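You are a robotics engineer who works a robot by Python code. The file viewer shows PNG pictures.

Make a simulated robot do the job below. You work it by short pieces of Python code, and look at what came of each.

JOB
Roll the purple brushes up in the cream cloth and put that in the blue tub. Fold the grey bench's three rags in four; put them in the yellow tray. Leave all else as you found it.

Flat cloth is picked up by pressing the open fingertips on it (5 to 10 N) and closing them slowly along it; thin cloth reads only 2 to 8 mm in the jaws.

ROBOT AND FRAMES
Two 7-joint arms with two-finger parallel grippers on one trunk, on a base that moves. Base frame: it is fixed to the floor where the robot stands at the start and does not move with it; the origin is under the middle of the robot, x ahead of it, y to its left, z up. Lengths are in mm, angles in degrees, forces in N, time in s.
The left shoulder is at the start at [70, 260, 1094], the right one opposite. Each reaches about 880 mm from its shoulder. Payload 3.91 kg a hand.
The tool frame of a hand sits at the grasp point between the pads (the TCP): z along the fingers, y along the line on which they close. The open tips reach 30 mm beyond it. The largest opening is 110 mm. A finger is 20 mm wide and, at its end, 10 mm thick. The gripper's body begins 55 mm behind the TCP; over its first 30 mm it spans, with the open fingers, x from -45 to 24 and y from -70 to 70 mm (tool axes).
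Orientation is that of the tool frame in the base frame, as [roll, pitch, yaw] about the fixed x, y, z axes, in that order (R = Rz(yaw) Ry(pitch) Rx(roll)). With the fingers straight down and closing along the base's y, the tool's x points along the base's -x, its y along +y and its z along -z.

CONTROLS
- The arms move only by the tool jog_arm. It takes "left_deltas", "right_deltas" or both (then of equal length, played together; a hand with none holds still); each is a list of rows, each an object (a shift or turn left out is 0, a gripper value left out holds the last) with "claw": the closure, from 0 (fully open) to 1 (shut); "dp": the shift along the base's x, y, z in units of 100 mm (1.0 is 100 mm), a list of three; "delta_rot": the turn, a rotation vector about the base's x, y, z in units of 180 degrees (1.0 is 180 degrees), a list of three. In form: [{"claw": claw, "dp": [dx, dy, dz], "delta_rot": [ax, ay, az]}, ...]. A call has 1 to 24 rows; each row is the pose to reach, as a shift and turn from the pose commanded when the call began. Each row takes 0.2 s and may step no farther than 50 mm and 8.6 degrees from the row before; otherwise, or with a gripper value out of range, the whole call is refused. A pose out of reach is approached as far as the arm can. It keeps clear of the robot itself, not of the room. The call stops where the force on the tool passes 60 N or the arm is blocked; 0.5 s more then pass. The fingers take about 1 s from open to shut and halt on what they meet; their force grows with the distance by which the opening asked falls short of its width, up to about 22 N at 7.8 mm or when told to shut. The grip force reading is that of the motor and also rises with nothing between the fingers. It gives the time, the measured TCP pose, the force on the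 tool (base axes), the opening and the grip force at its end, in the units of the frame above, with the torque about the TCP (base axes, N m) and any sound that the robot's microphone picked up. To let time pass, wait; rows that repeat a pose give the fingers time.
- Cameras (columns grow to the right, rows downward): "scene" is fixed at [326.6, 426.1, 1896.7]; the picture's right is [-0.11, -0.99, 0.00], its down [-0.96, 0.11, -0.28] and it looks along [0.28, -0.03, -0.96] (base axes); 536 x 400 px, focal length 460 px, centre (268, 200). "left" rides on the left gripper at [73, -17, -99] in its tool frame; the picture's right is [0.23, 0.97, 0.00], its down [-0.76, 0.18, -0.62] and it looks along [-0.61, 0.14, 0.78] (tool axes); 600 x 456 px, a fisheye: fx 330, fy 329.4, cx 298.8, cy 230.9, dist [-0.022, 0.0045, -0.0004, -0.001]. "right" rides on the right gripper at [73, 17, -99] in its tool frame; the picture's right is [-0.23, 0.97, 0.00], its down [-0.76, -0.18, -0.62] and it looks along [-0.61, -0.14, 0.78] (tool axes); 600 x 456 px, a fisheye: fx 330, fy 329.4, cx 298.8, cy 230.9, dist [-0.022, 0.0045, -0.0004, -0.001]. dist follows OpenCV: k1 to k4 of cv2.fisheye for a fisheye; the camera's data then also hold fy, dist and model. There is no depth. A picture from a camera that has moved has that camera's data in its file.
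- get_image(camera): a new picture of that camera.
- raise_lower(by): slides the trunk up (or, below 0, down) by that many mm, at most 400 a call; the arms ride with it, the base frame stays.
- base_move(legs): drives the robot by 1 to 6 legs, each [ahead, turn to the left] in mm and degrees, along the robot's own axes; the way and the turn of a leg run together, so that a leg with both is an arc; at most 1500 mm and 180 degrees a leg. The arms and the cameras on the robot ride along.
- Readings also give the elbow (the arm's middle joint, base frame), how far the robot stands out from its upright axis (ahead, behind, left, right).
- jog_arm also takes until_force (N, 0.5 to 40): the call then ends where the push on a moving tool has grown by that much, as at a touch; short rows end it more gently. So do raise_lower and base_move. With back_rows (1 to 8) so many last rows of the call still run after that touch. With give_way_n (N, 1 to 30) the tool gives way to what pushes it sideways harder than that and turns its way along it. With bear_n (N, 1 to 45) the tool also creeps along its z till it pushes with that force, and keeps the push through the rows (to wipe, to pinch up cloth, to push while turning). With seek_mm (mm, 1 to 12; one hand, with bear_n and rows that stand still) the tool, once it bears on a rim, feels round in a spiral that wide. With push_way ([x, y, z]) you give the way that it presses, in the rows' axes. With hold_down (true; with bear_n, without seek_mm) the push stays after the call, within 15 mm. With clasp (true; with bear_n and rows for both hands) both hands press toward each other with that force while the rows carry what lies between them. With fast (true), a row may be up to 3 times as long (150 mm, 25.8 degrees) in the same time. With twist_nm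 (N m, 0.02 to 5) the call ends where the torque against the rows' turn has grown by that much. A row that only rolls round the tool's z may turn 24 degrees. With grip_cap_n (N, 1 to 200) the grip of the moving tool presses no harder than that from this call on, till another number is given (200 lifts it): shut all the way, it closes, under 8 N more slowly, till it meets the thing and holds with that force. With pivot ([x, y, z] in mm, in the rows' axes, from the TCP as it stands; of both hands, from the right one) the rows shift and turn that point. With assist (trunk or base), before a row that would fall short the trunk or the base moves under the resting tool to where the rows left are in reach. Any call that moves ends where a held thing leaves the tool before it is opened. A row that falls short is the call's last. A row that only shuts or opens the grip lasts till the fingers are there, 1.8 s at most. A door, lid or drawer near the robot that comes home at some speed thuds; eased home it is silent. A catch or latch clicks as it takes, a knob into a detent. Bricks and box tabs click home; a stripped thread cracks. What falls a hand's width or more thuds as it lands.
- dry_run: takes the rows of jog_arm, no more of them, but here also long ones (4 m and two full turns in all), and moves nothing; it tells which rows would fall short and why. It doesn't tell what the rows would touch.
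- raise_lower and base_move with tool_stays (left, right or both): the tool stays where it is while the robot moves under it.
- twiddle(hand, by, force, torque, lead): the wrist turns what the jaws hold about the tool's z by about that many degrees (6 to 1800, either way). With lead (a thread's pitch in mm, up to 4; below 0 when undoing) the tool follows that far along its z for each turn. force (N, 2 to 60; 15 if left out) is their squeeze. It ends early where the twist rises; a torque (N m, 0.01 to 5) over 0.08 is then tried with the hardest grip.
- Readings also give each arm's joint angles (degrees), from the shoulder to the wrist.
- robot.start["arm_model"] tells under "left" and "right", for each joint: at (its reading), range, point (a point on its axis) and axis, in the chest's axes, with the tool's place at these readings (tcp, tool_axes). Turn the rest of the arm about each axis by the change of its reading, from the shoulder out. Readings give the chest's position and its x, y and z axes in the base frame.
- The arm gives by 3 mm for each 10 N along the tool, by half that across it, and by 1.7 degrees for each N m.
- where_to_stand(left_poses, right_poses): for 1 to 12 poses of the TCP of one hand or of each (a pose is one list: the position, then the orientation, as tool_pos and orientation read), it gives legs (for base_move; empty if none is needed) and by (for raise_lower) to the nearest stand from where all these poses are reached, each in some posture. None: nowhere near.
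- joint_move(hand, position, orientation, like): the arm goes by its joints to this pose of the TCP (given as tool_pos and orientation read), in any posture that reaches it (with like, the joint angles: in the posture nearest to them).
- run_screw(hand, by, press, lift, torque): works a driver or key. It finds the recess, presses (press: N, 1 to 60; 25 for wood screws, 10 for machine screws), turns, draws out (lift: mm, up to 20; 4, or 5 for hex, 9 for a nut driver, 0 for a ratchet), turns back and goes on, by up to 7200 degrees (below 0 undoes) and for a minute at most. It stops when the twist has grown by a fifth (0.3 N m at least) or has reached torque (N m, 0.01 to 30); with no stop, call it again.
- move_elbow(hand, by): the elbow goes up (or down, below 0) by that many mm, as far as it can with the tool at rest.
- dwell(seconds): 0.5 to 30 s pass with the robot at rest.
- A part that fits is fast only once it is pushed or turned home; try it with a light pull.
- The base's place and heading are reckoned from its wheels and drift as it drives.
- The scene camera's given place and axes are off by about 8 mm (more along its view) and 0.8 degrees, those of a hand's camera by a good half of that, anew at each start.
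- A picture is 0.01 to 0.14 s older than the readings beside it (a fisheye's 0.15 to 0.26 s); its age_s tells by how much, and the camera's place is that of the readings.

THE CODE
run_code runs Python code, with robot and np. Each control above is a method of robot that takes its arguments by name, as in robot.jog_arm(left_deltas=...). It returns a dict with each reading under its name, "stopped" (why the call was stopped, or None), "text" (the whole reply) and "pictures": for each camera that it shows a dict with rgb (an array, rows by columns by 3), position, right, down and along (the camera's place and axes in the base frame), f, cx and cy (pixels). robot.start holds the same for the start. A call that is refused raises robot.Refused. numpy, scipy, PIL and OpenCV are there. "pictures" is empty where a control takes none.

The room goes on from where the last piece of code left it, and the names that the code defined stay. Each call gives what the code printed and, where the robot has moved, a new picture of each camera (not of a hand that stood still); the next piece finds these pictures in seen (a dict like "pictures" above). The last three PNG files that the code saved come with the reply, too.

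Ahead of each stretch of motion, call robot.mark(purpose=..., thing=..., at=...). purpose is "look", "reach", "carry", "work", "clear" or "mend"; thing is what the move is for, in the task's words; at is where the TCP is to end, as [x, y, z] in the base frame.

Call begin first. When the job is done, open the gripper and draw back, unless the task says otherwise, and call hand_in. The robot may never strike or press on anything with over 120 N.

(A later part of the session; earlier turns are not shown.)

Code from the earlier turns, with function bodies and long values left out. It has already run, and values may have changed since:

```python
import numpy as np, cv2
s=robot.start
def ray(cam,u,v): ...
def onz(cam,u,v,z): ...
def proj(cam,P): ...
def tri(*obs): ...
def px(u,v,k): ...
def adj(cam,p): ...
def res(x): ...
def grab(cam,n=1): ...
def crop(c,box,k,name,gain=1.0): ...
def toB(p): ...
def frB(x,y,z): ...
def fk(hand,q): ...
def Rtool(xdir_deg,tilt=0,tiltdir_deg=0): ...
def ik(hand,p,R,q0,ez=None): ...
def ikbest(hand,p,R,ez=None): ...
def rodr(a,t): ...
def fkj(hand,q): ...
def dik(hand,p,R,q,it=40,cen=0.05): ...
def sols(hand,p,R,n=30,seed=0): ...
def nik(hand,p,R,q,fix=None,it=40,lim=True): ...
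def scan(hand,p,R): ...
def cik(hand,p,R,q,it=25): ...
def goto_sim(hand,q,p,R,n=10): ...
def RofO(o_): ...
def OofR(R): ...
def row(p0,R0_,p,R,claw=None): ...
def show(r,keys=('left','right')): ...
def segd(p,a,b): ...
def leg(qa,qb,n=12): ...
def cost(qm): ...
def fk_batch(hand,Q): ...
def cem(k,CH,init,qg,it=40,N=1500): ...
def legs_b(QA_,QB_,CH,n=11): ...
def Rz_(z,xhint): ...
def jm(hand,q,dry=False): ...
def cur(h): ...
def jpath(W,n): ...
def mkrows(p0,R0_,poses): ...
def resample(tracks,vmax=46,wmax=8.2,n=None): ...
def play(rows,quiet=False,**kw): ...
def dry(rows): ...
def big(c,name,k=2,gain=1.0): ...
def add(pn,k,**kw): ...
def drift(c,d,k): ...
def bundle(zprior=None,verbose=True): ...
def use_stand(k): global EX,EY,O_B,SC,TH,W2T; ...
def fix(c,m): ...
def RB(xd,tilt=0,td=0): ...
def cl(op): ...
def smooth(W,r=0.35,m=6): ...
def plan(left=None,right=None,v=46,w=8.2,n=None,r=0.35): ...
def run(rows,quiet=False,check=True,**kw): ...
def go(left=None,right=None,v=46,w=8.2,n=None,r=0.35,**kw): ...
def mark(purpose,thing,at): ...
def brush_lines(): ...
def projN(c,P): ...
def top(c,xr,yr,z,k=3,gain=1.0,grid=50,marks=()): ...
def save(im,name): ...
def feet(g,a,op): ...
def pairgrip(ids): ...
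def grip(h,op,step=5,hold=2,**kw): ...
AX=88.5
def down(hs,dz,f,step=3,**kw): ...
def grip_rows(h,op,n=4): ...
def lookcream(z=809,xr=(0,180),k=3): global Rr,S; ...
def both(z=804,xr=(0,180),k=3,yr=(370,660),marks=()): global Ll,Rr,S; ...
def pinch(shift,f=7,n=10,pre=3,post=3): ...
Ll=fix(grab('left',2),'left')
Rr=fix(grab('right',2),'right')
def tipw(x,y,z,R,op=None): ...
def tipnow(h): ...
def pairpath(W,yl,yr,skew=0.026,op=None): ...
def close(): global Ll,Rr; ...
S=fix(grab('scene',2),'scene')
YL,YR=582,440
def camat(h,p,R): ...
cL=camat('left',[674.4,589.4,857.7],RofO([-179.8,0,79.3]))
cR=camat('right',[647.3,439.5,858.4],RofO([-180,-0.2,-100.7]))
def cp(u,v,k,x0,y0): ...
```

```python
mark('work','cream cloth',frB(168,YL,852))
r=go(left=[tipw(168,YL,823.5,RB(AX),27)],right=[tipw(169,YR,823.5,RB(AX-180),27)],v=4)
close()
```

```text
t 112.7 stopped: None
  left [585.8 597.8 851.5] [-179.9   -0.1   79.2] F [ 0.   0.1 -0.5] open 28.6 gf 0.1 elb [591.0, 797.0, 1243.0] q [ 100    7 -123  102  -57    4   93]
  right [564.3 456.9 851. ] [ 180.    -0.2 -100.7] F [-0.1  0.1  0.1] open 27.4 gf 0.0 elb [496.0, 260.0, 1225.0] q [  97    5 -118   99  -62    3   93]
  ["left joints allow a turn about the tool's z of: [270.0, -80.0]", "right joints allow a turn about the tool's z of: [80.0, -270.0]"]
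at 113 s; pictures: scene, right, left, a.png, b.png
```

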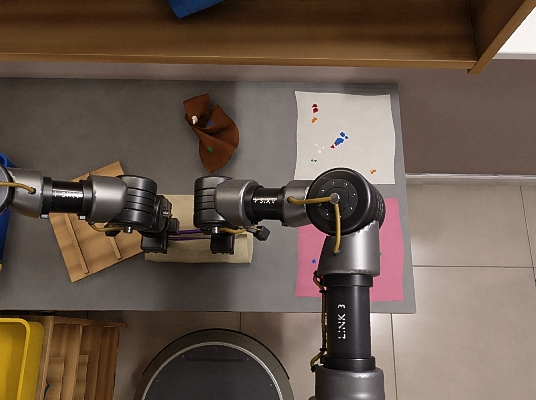

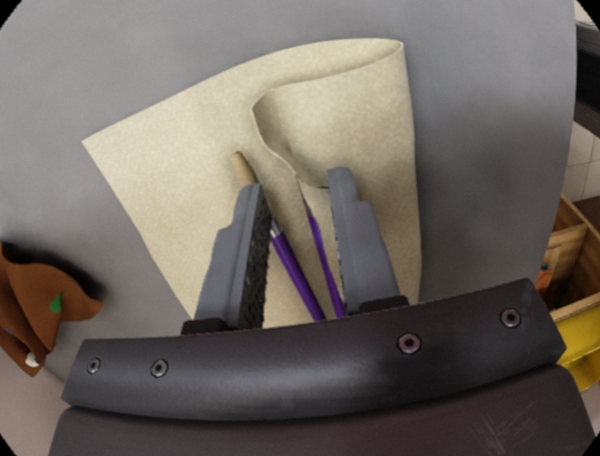

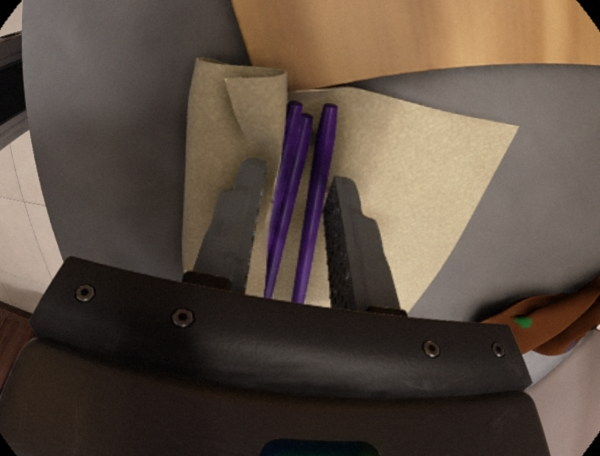

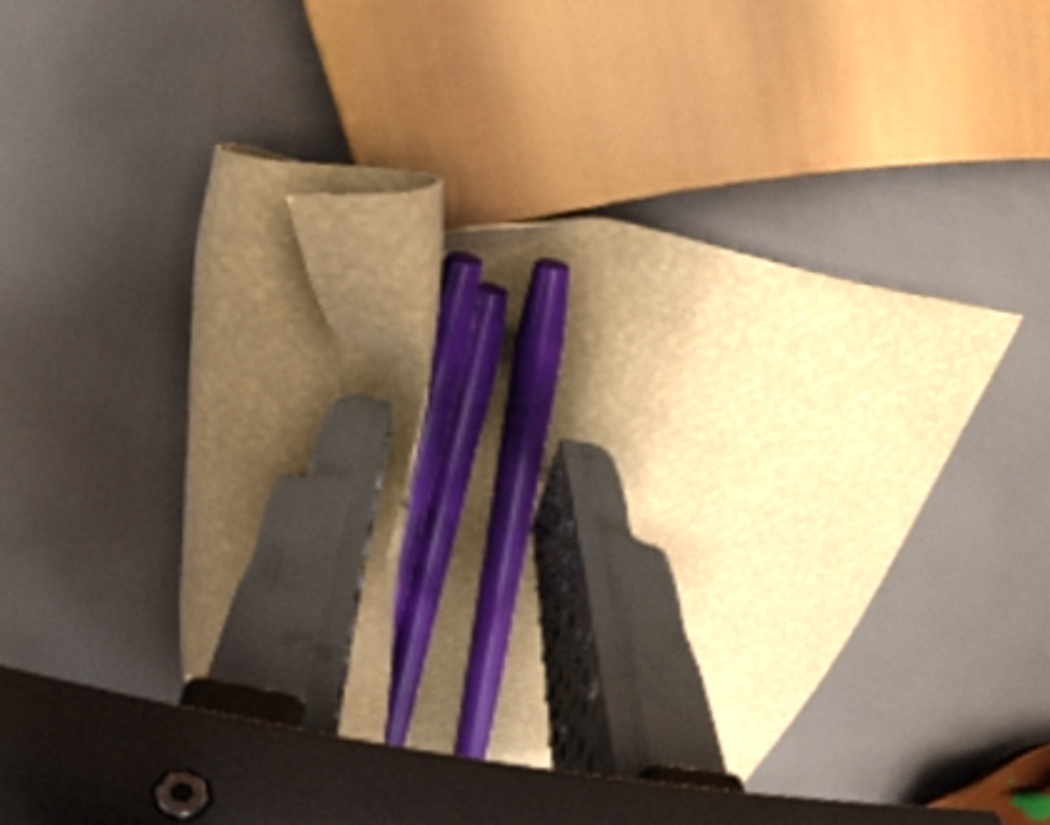

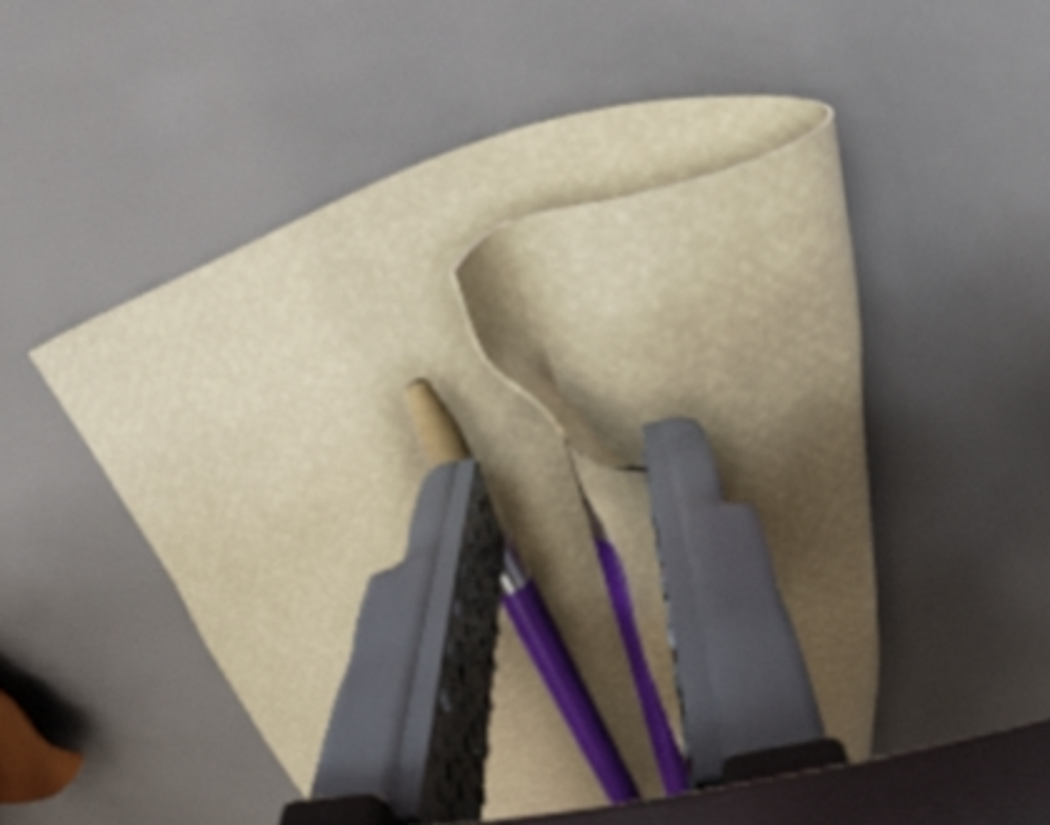

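```python
S=fix(grab('scene',2),'scene')
save(np.vstack([np.hstack([top(Ll,(90,220),(480,650),z_,4,1.3,grid=10),top(Rr,(90,220),(370,550),z_,4,1.1,grid=10)]) for z_ in (808,823)]),'c.png');save(top(S,(80,300),(360,660),810,3,1.3,grid=20),'b.png')
print(tipnow('left'),tipnow('right'))
```

```text
[168.  582.5 823.5] [169.  439.8 823. ]
at 113 s; pictures: c.png, b.png
```

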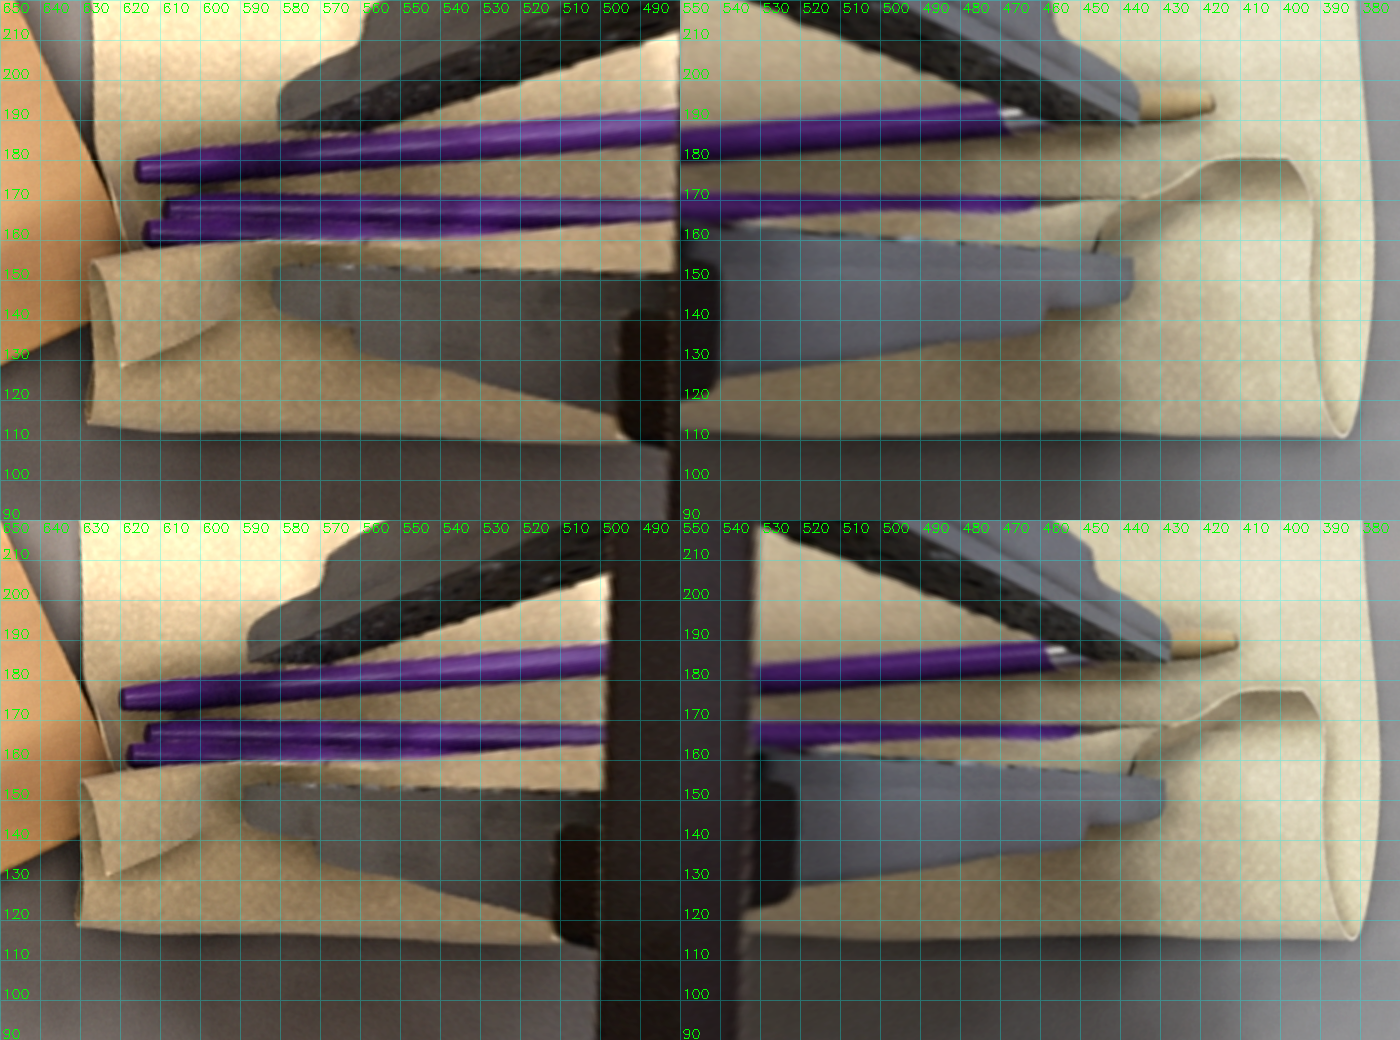

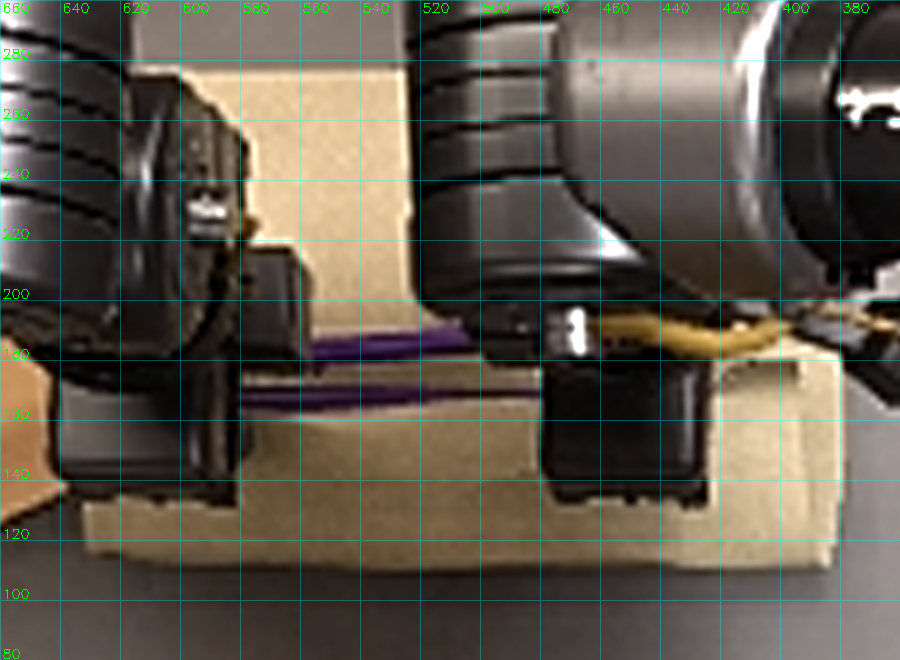

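```python
mark('work','cream cloth',frB(192,YL,848))
r=go(left=[tipw(172,YL,822,RB(AX),27),tipw(184,YL,821.7,RB(AX),27),tipw(193,YL,819,RB(AX),27)],right=[tipw(173,YR,821.5,RB(AX-180),27),tipw(185,YR,821,RB(AX-180),27),tipw(194,YR,818.5,RB(AX-180),27)],v=3.5)
close()
save(np.vstack([np.hstack([top(Ll,(100,230),(480,650),z_,4,1.3,grid=10),top(Rr,(100,230),(370,550),z_,4,1.1,grid=10)]) for z_ in (814,)]),'c.png')
```

```text
t 114.8 stopped: None
  left [610.4 593.7 846.6] [-180.     0.4   79.3] F [-0.3  0.4 -0.3] open 28.6 gf 0.0 elb [591.0, 796.0, 1237.0] q [  99    6 -124   96  -56    6   88]
  right [589.5 453.2 846.3] [ 179.9    0.  -100.4] F [0.  0.  0.1] open 27.4 gf 0.1 elb [498.0, 264.0, 1220.0] q [  96    4 -118   92  -62    5   88]
  ["left joints allow a turn about the tool's z of: [270.0, -90.0]", "right joints allow a turn about the tool's z of: [90.0, -270.0]"]
at 115 s; pictures: scene, right, left, a.png, b.png, c.png
```

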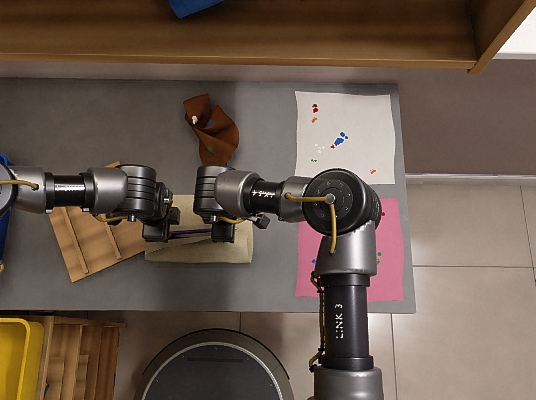

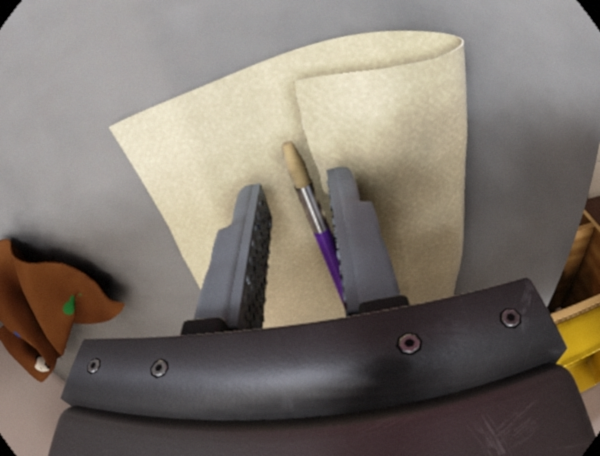

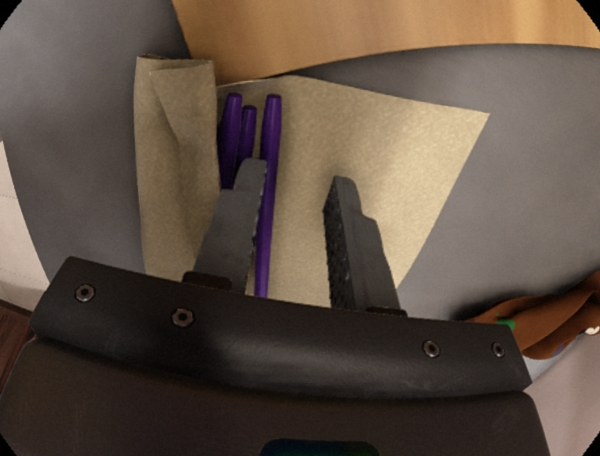

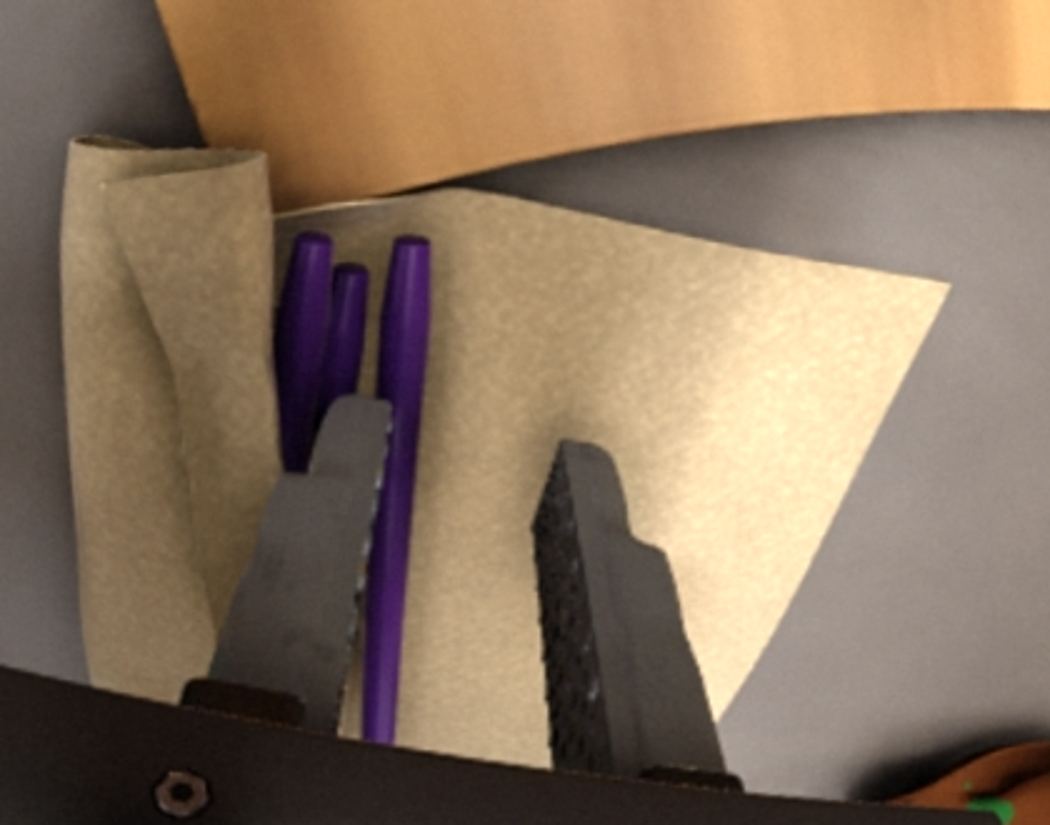

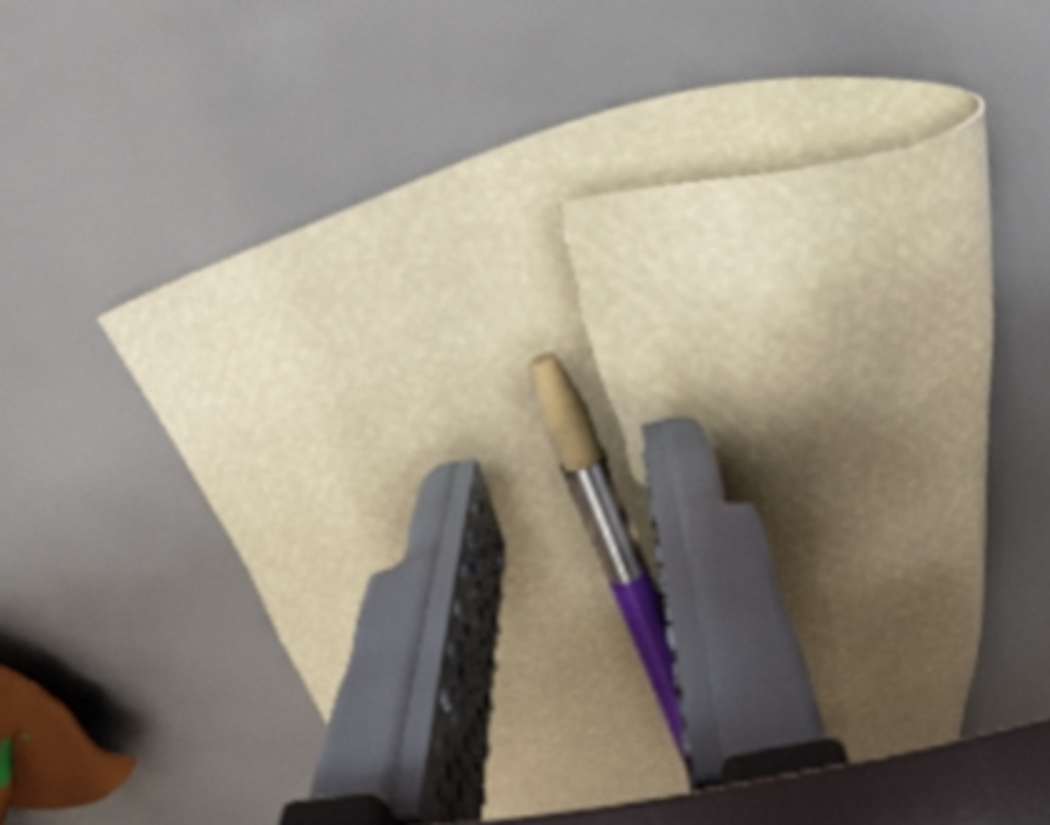

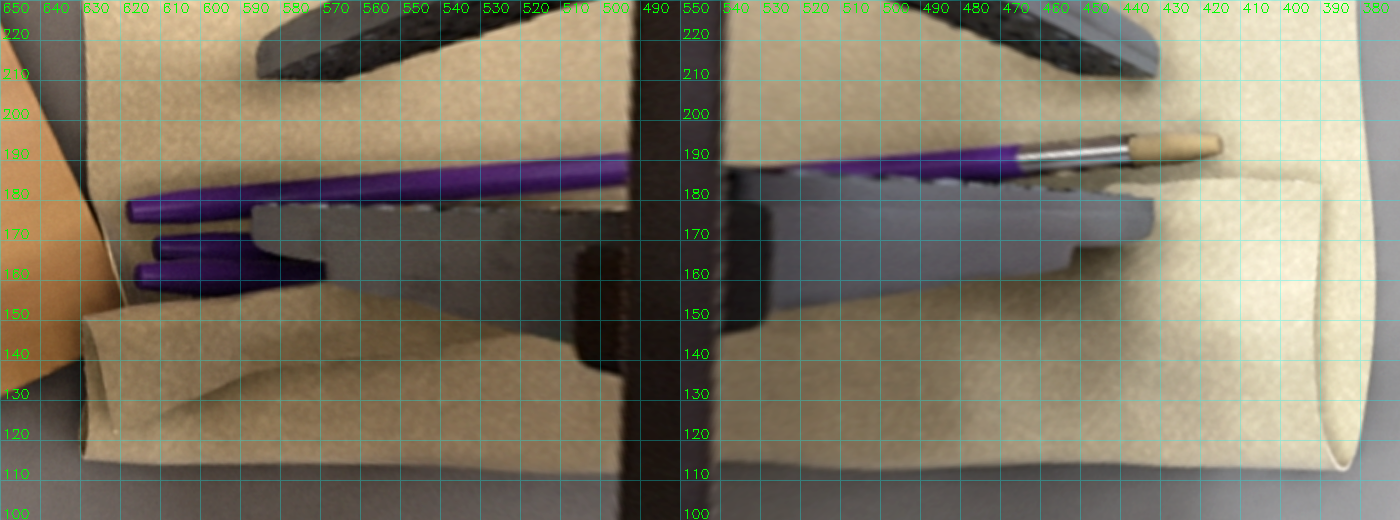

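```python
YL=592
mark('mend','cream cloth',frB(190,YL,850))
r=go(left=[tipw(188,YL-4,842,RB(AX),27),tipw(140,YL,845,RB(AX),27),tipw(138,YL,821,RB(AX),27)],v=14,r=0.25)
Ll=fix(grab('left',2),'left');crop(Ll,(110,0,530,330),2.5,'a.png',1.3)
```

```text
t 117.1 stopped: None
  left [557.8 611.7 849.4] [180.    0.   79.8] F [ 0.2  0.2 -0.3] open 28.6 gf 0.0 elb [592.0, 807.0, 1241.0] q [ 100    8 -122  110  -58    0   98]
  ["left joints allow a turn about the tool's z of: [270.0, -80.0]"]
at 117 s; pictures: scene, left, a.png
```

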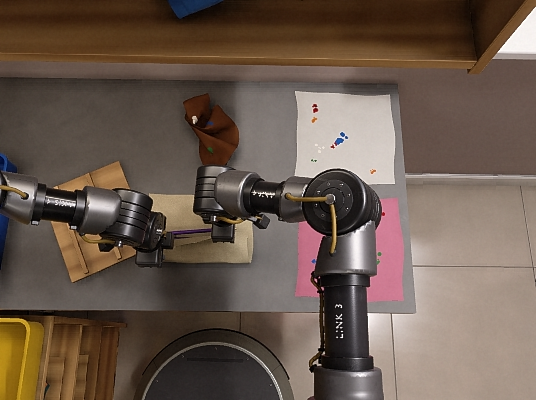

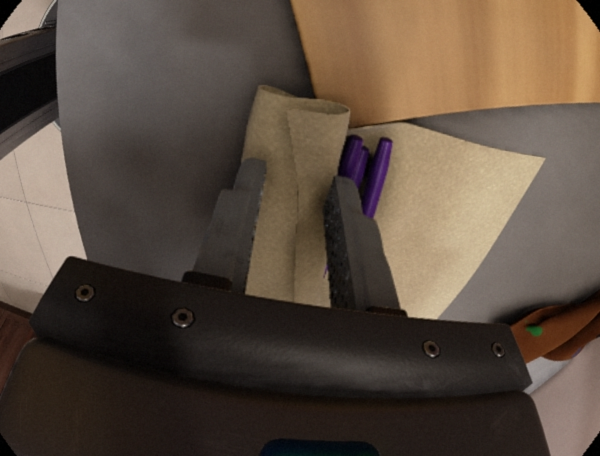

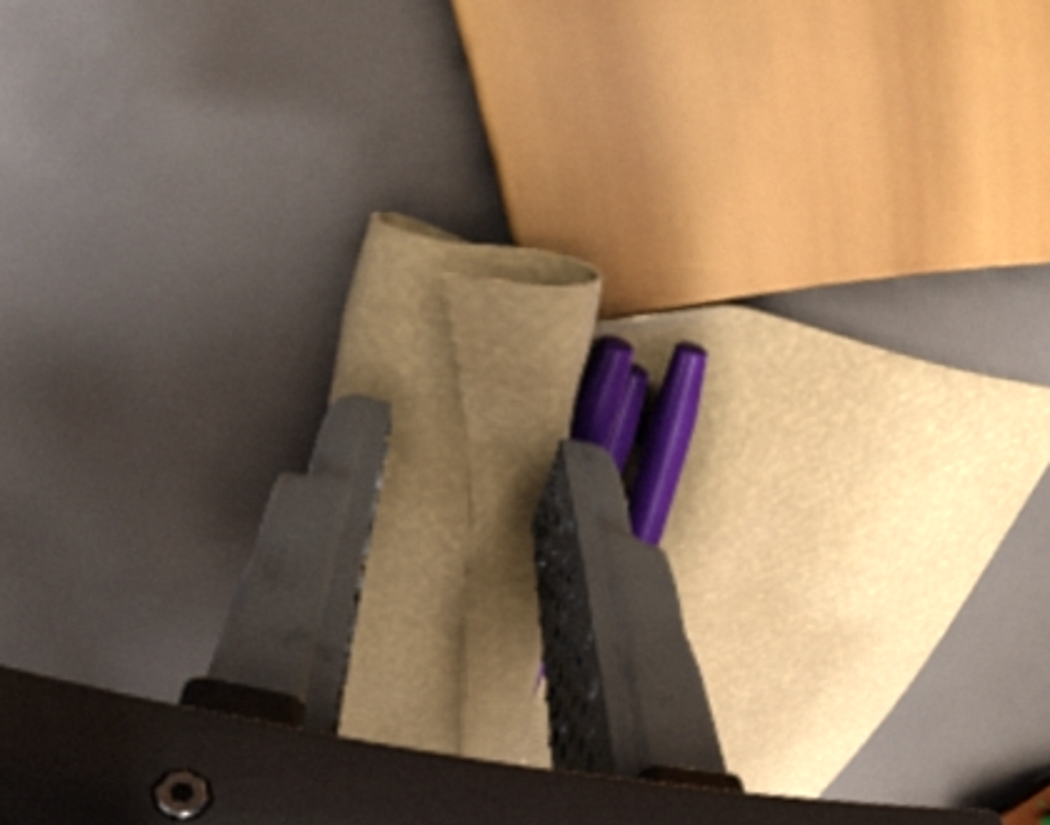

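```python
r=go(left=[tipw(152,YL,825,RB(AX),40),tipw(153.5,YL,824,RB(AX),40)],v=5,n=4,quiet=True)
r=down(['left'],9,0.7,1.0)
print(tipnow('left'))
Ll=fix(grab('left',2),'left');crop(Ll,(110,0,530,330),2.5,'a.png',1.3)
```

```text
t 121.1 stopped: None
  left [572.2 609.8 842.9] [-180.     0.    79.2] F [0. 0. 0.] open 40.6 gf 0.1 elb [593.0, 806.0, 1237.0] q [  99    8 -123  106  -57    0   95]
  ["left joints allow a turn about the tool's z of: [270.0, -80.0]"]
[152.8 592.2 814.9]
at 121 s; pictures: scene, left, a.png
```

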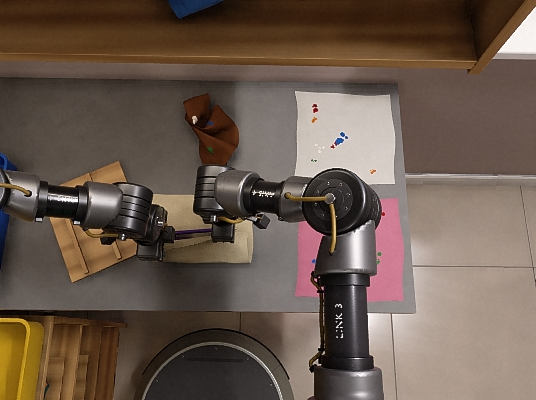

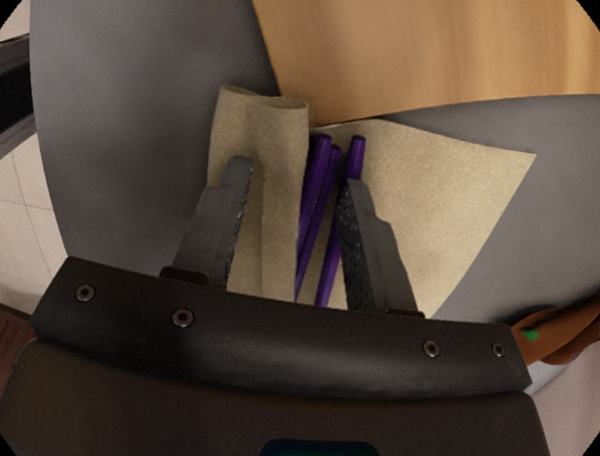

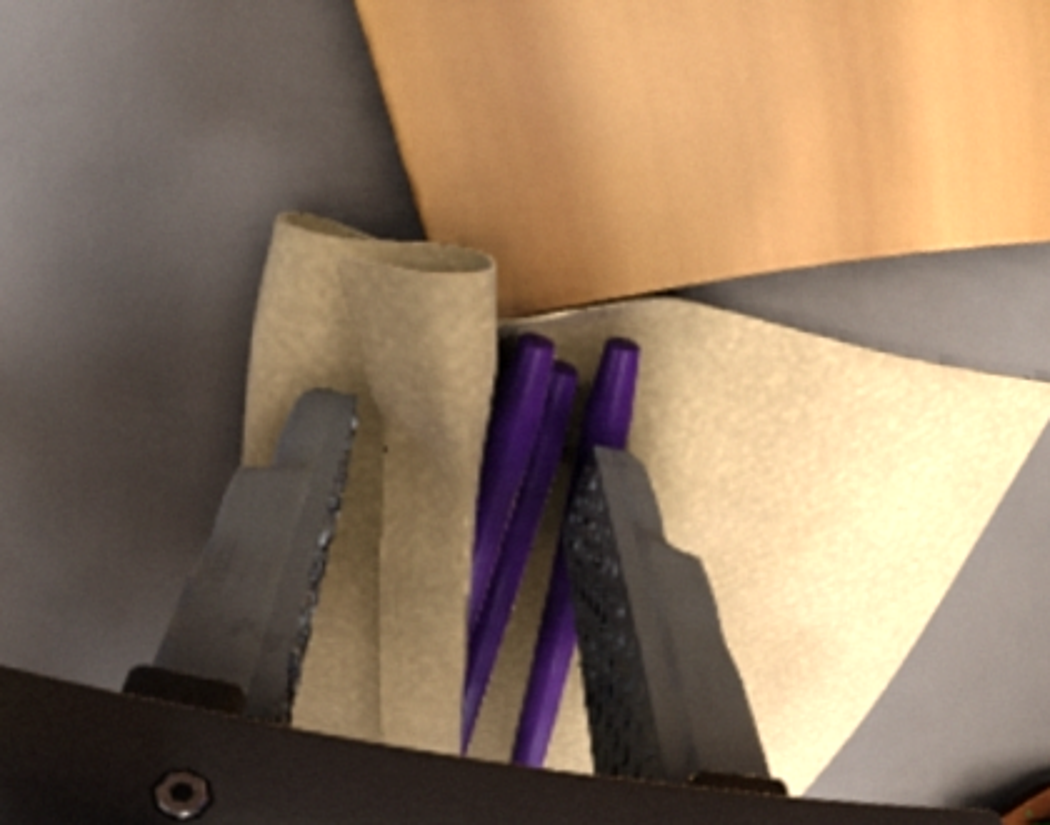

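```python
mark('work','cream cloth',frB(200,YL,848))
r=go(left=[tipw(159,YL,815.5,RB(AX),40),tipw(168,YL,821.5,RB(AX),40),tipw(188,YL,822,RB(AX),40),tipw(199,YL,820,RB(AX),40)],v=3.5,r=0.25)
close();save(np.vstack([np.hstack([top(Ll,(100,230),(480,650),z_,4,1.3,grid=10),top(Rr,(100,230),(370,550),z_,4,1.1,grid=10)]) for z_ in (814,)]),'b.png')
```

```text
t 124.4 stopped: None
  left [618.4 602.6 847.6] [-179.9   -0.1   79.7] F [-0.2  0.2 -0.1] open 40.6 gf 0.0 elb [591.0, 799.0, 1243.0] q [ 100    7 -125   96  -55    7   88]
  ["left joints allow a turn about the tool's z of: [270.0, -90.0]"]
at 125 s; pictures: scene, left, a.png, b.png
```

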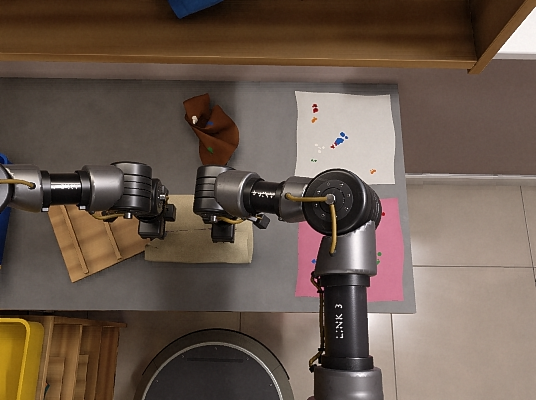

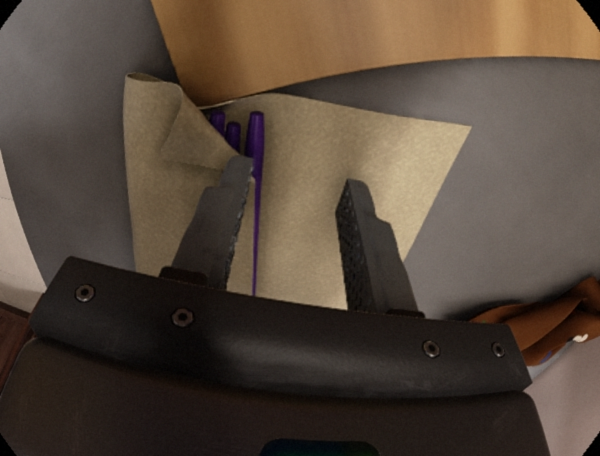

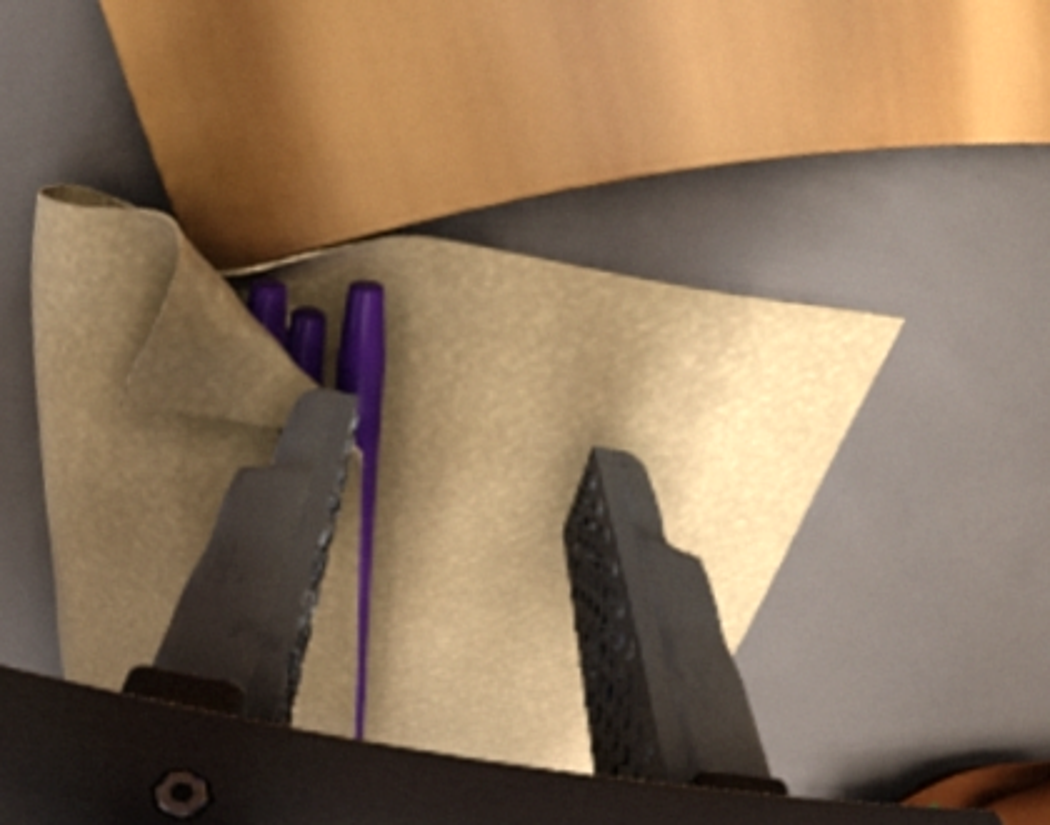

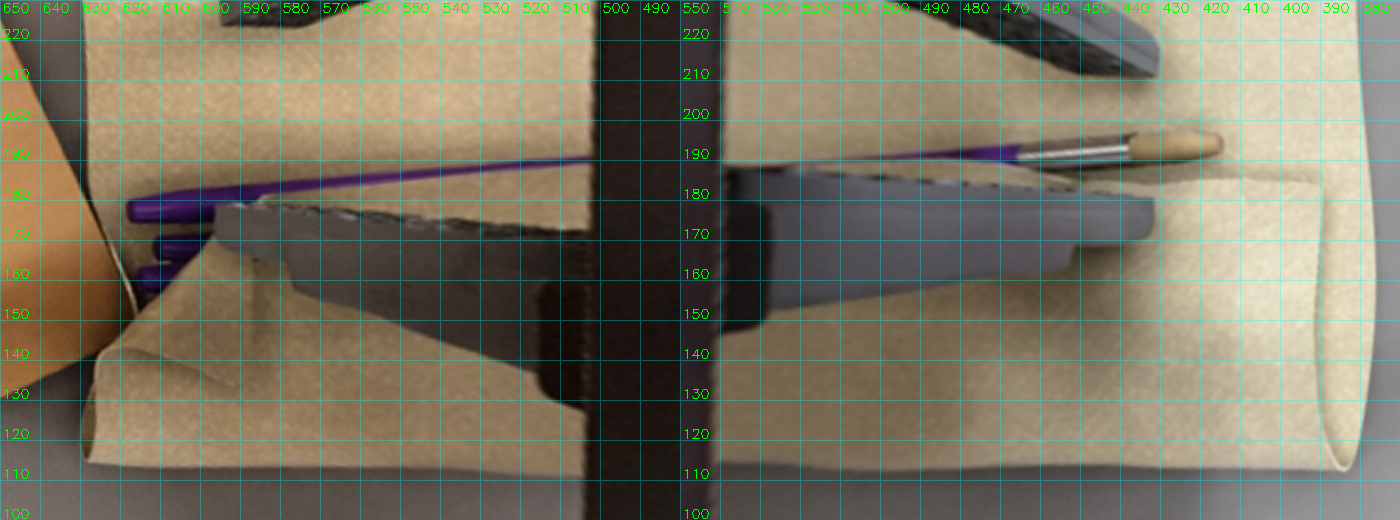

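```python
mark('work','cream cloth',frB(195,622,850))
RL=RB(AX);RR=RB(AX-180)
r=go(left=[tipw(192,592,838,RL,40),tipw(148,586,838,RL,40),tipw(147,586,816.5,RL,40)],right=[tipw(206,444,824,RR,27),tipw(228,447,820,RR,27),tipw(228,447,805.5,RR,27)],v=12,r=0.25,quiet=True)
r=go(left=[tipw(158,597,816.5,RL,40),tipw(170,608,821.8,RL,40),tipw(186,620,822,RL,40),tipw(200,628,821,RL,40)],right=[tipw(222,447,805.5,RR,27),tipw(216,447,805.5,RR,27),tipw(210,447,805.5,RR,27),tipw(205,447,805.5,RR,27)],v=4.5,r=0.25)
close();save(np.vstack([np.hstack([top(Ll,(100,230),(480,650),z_,4,1.3,grid=10),top(Rr,(100,230),(370,550),z_,4,1.1,grid=10)]) for z_ in (814,)]),'c.png')
```

```text
t 130.8 stopped: None
  left [624.9 637.7 849.5] [-179.8   -0.1   79.7] F [-0.1  0.1 -0.4] open 39.6 gf 0.1 elb [594.0, 833.0, 1244.0] q [ 100   12 -125   99  -56    5   85]
  right [601.  458.1 833.5] [ 179.9    0.  -100.4] F [ 0.3 -0.2  0.1] open 27.4 gf 0.0 elb [500.0, 276.0, 1211.0] q [  95    3 -120   88  -60    6   86]
  ["left joints allow a turn about the tool's z of: [260.0, -90.0]", "right joints allow a turn about the tool's z of: [90.0, -270.0]"]
at 131 s; pictures: scene, right, left, a.png, b.png, c.png
```

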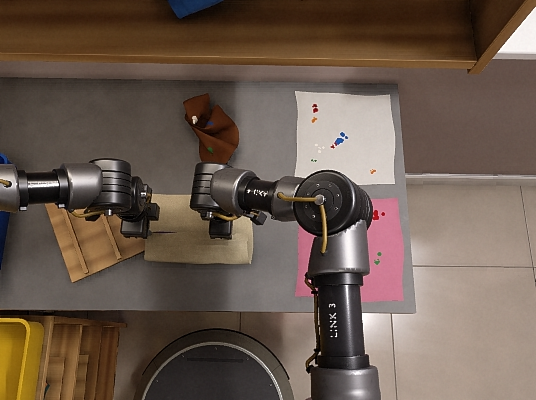

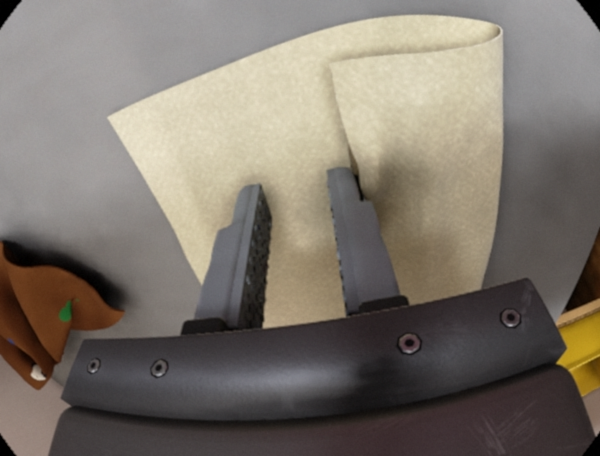

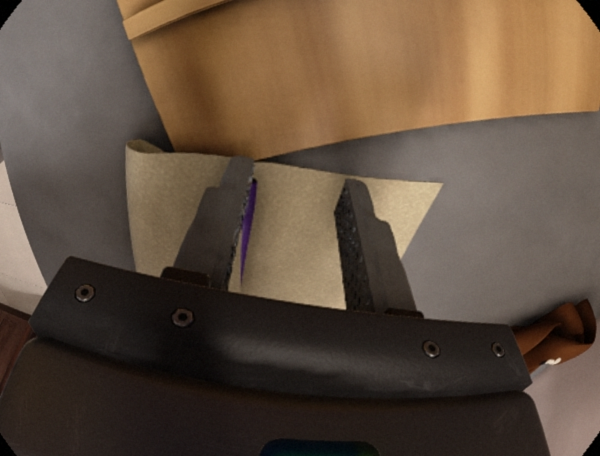

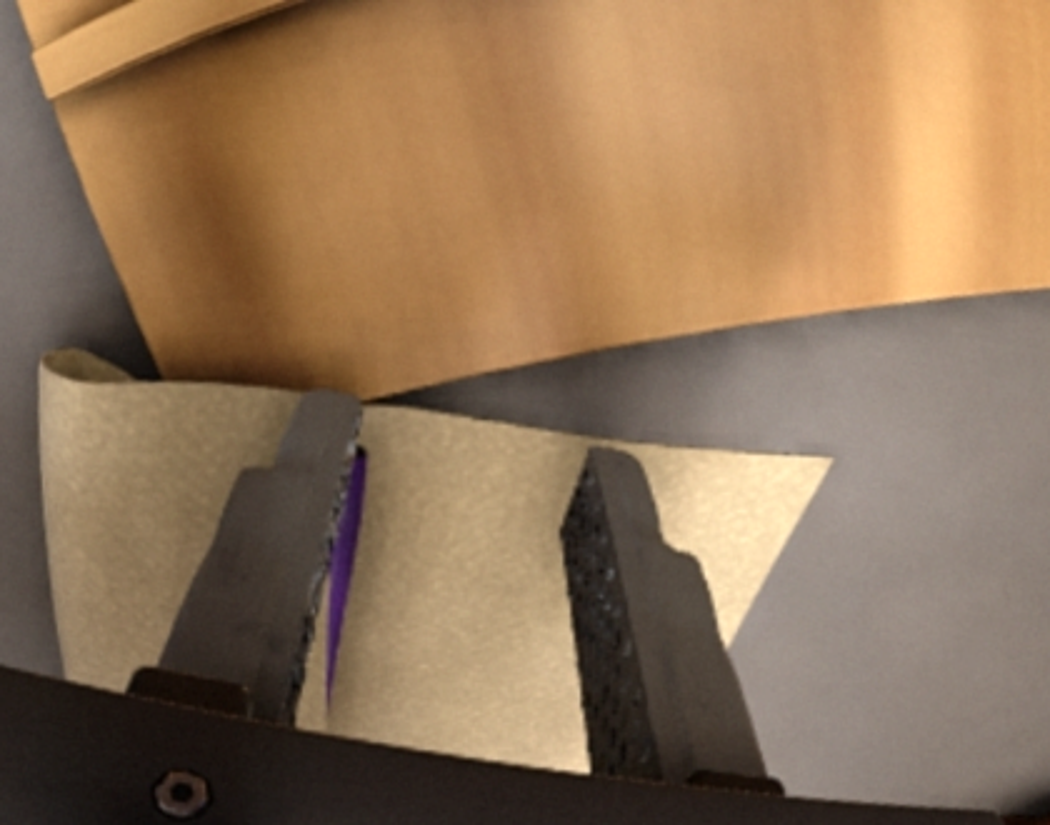

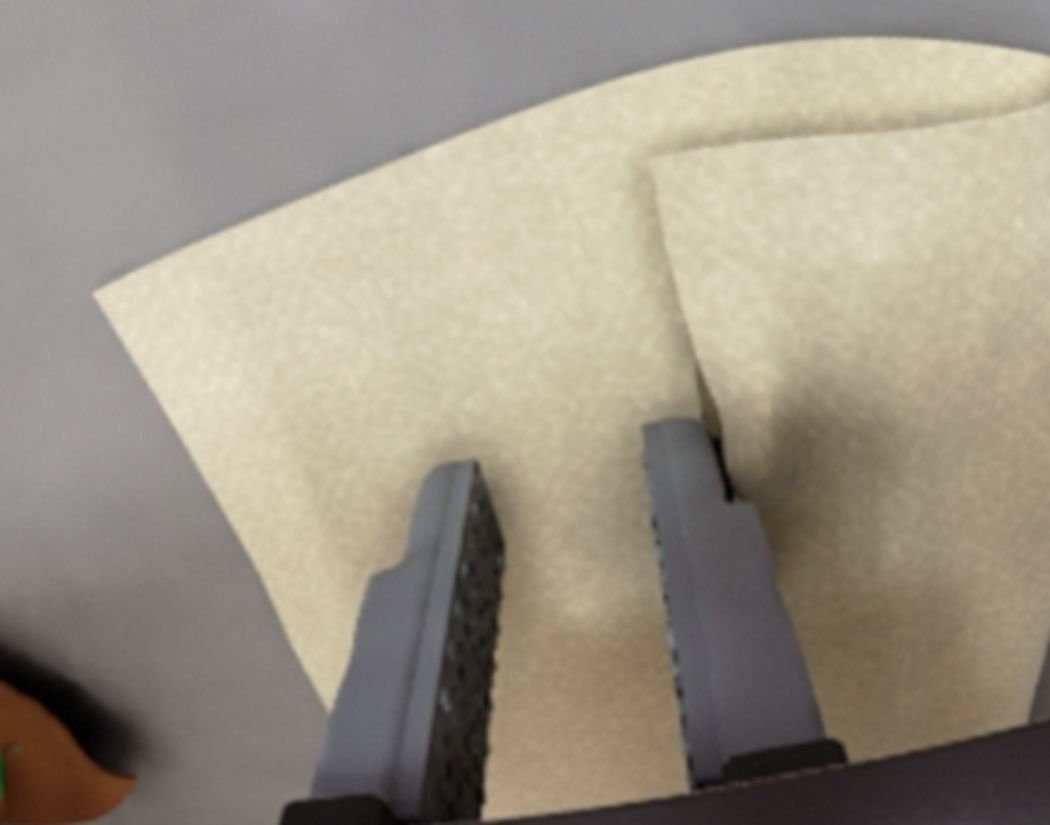

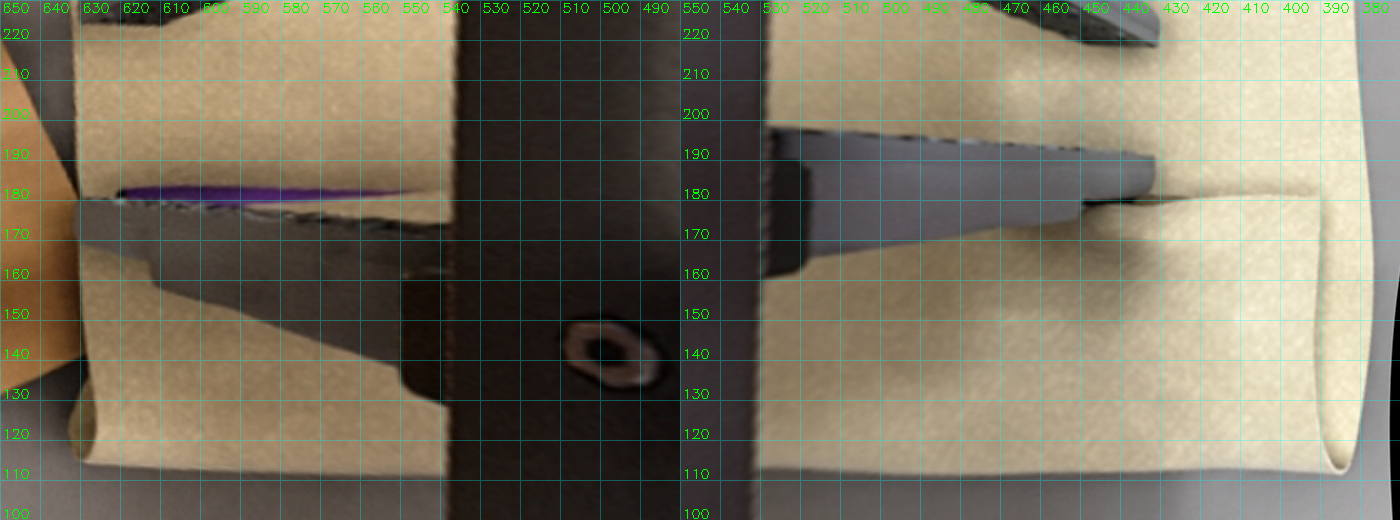

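```python
R0b=RB(-1.5)
CLp=(282,614);CRp=(276,405)
mark('reach','cream cloth',frB(*CLp,831))
rows=plan(left=[tipw(225,628,840,RB(70),36),tipw(275,616,838,RB(5),28),tipw(*CLp,818,R0b,28)],right=[tipw(218,445,835,RB(-85),27),tipw(268,410,838,RB(-8),28),tipw(*CRp,818,R0b,28)],v=20,w=8)
r=run(rows)
both(z=803,xr=(200,330),k=3.5,marks=feet(CLp,-1.5,28)+feet(CRp,-1.5,28))
```

```text
t 134.2 stopped: None
  left [703.  611.2 846.2] [180.    0.1 -10.7] F [-0.2  0.2 -0.4] open 27.6 gf 0.2 elb [592.0, 791.0, 1225.0] q [  98    6 -127   75  -56   16  -18]
  right [664.3 405.4 846.7] [-179.7    0.2  -10.7] F [0.  0.1 0. ] open 27.4 gf 0.1 elb [499.0, 271.0, 1224.0] q [  98    3 -127   74  -56   17  -16]
  ["left joints allow a turn about the tool's z of: [160.0, -200.0]", "right joints allow a turn about the tool's z of: [200.0, -170.0]"]
at 134 s; pictures: scene, right, left, a.png
```

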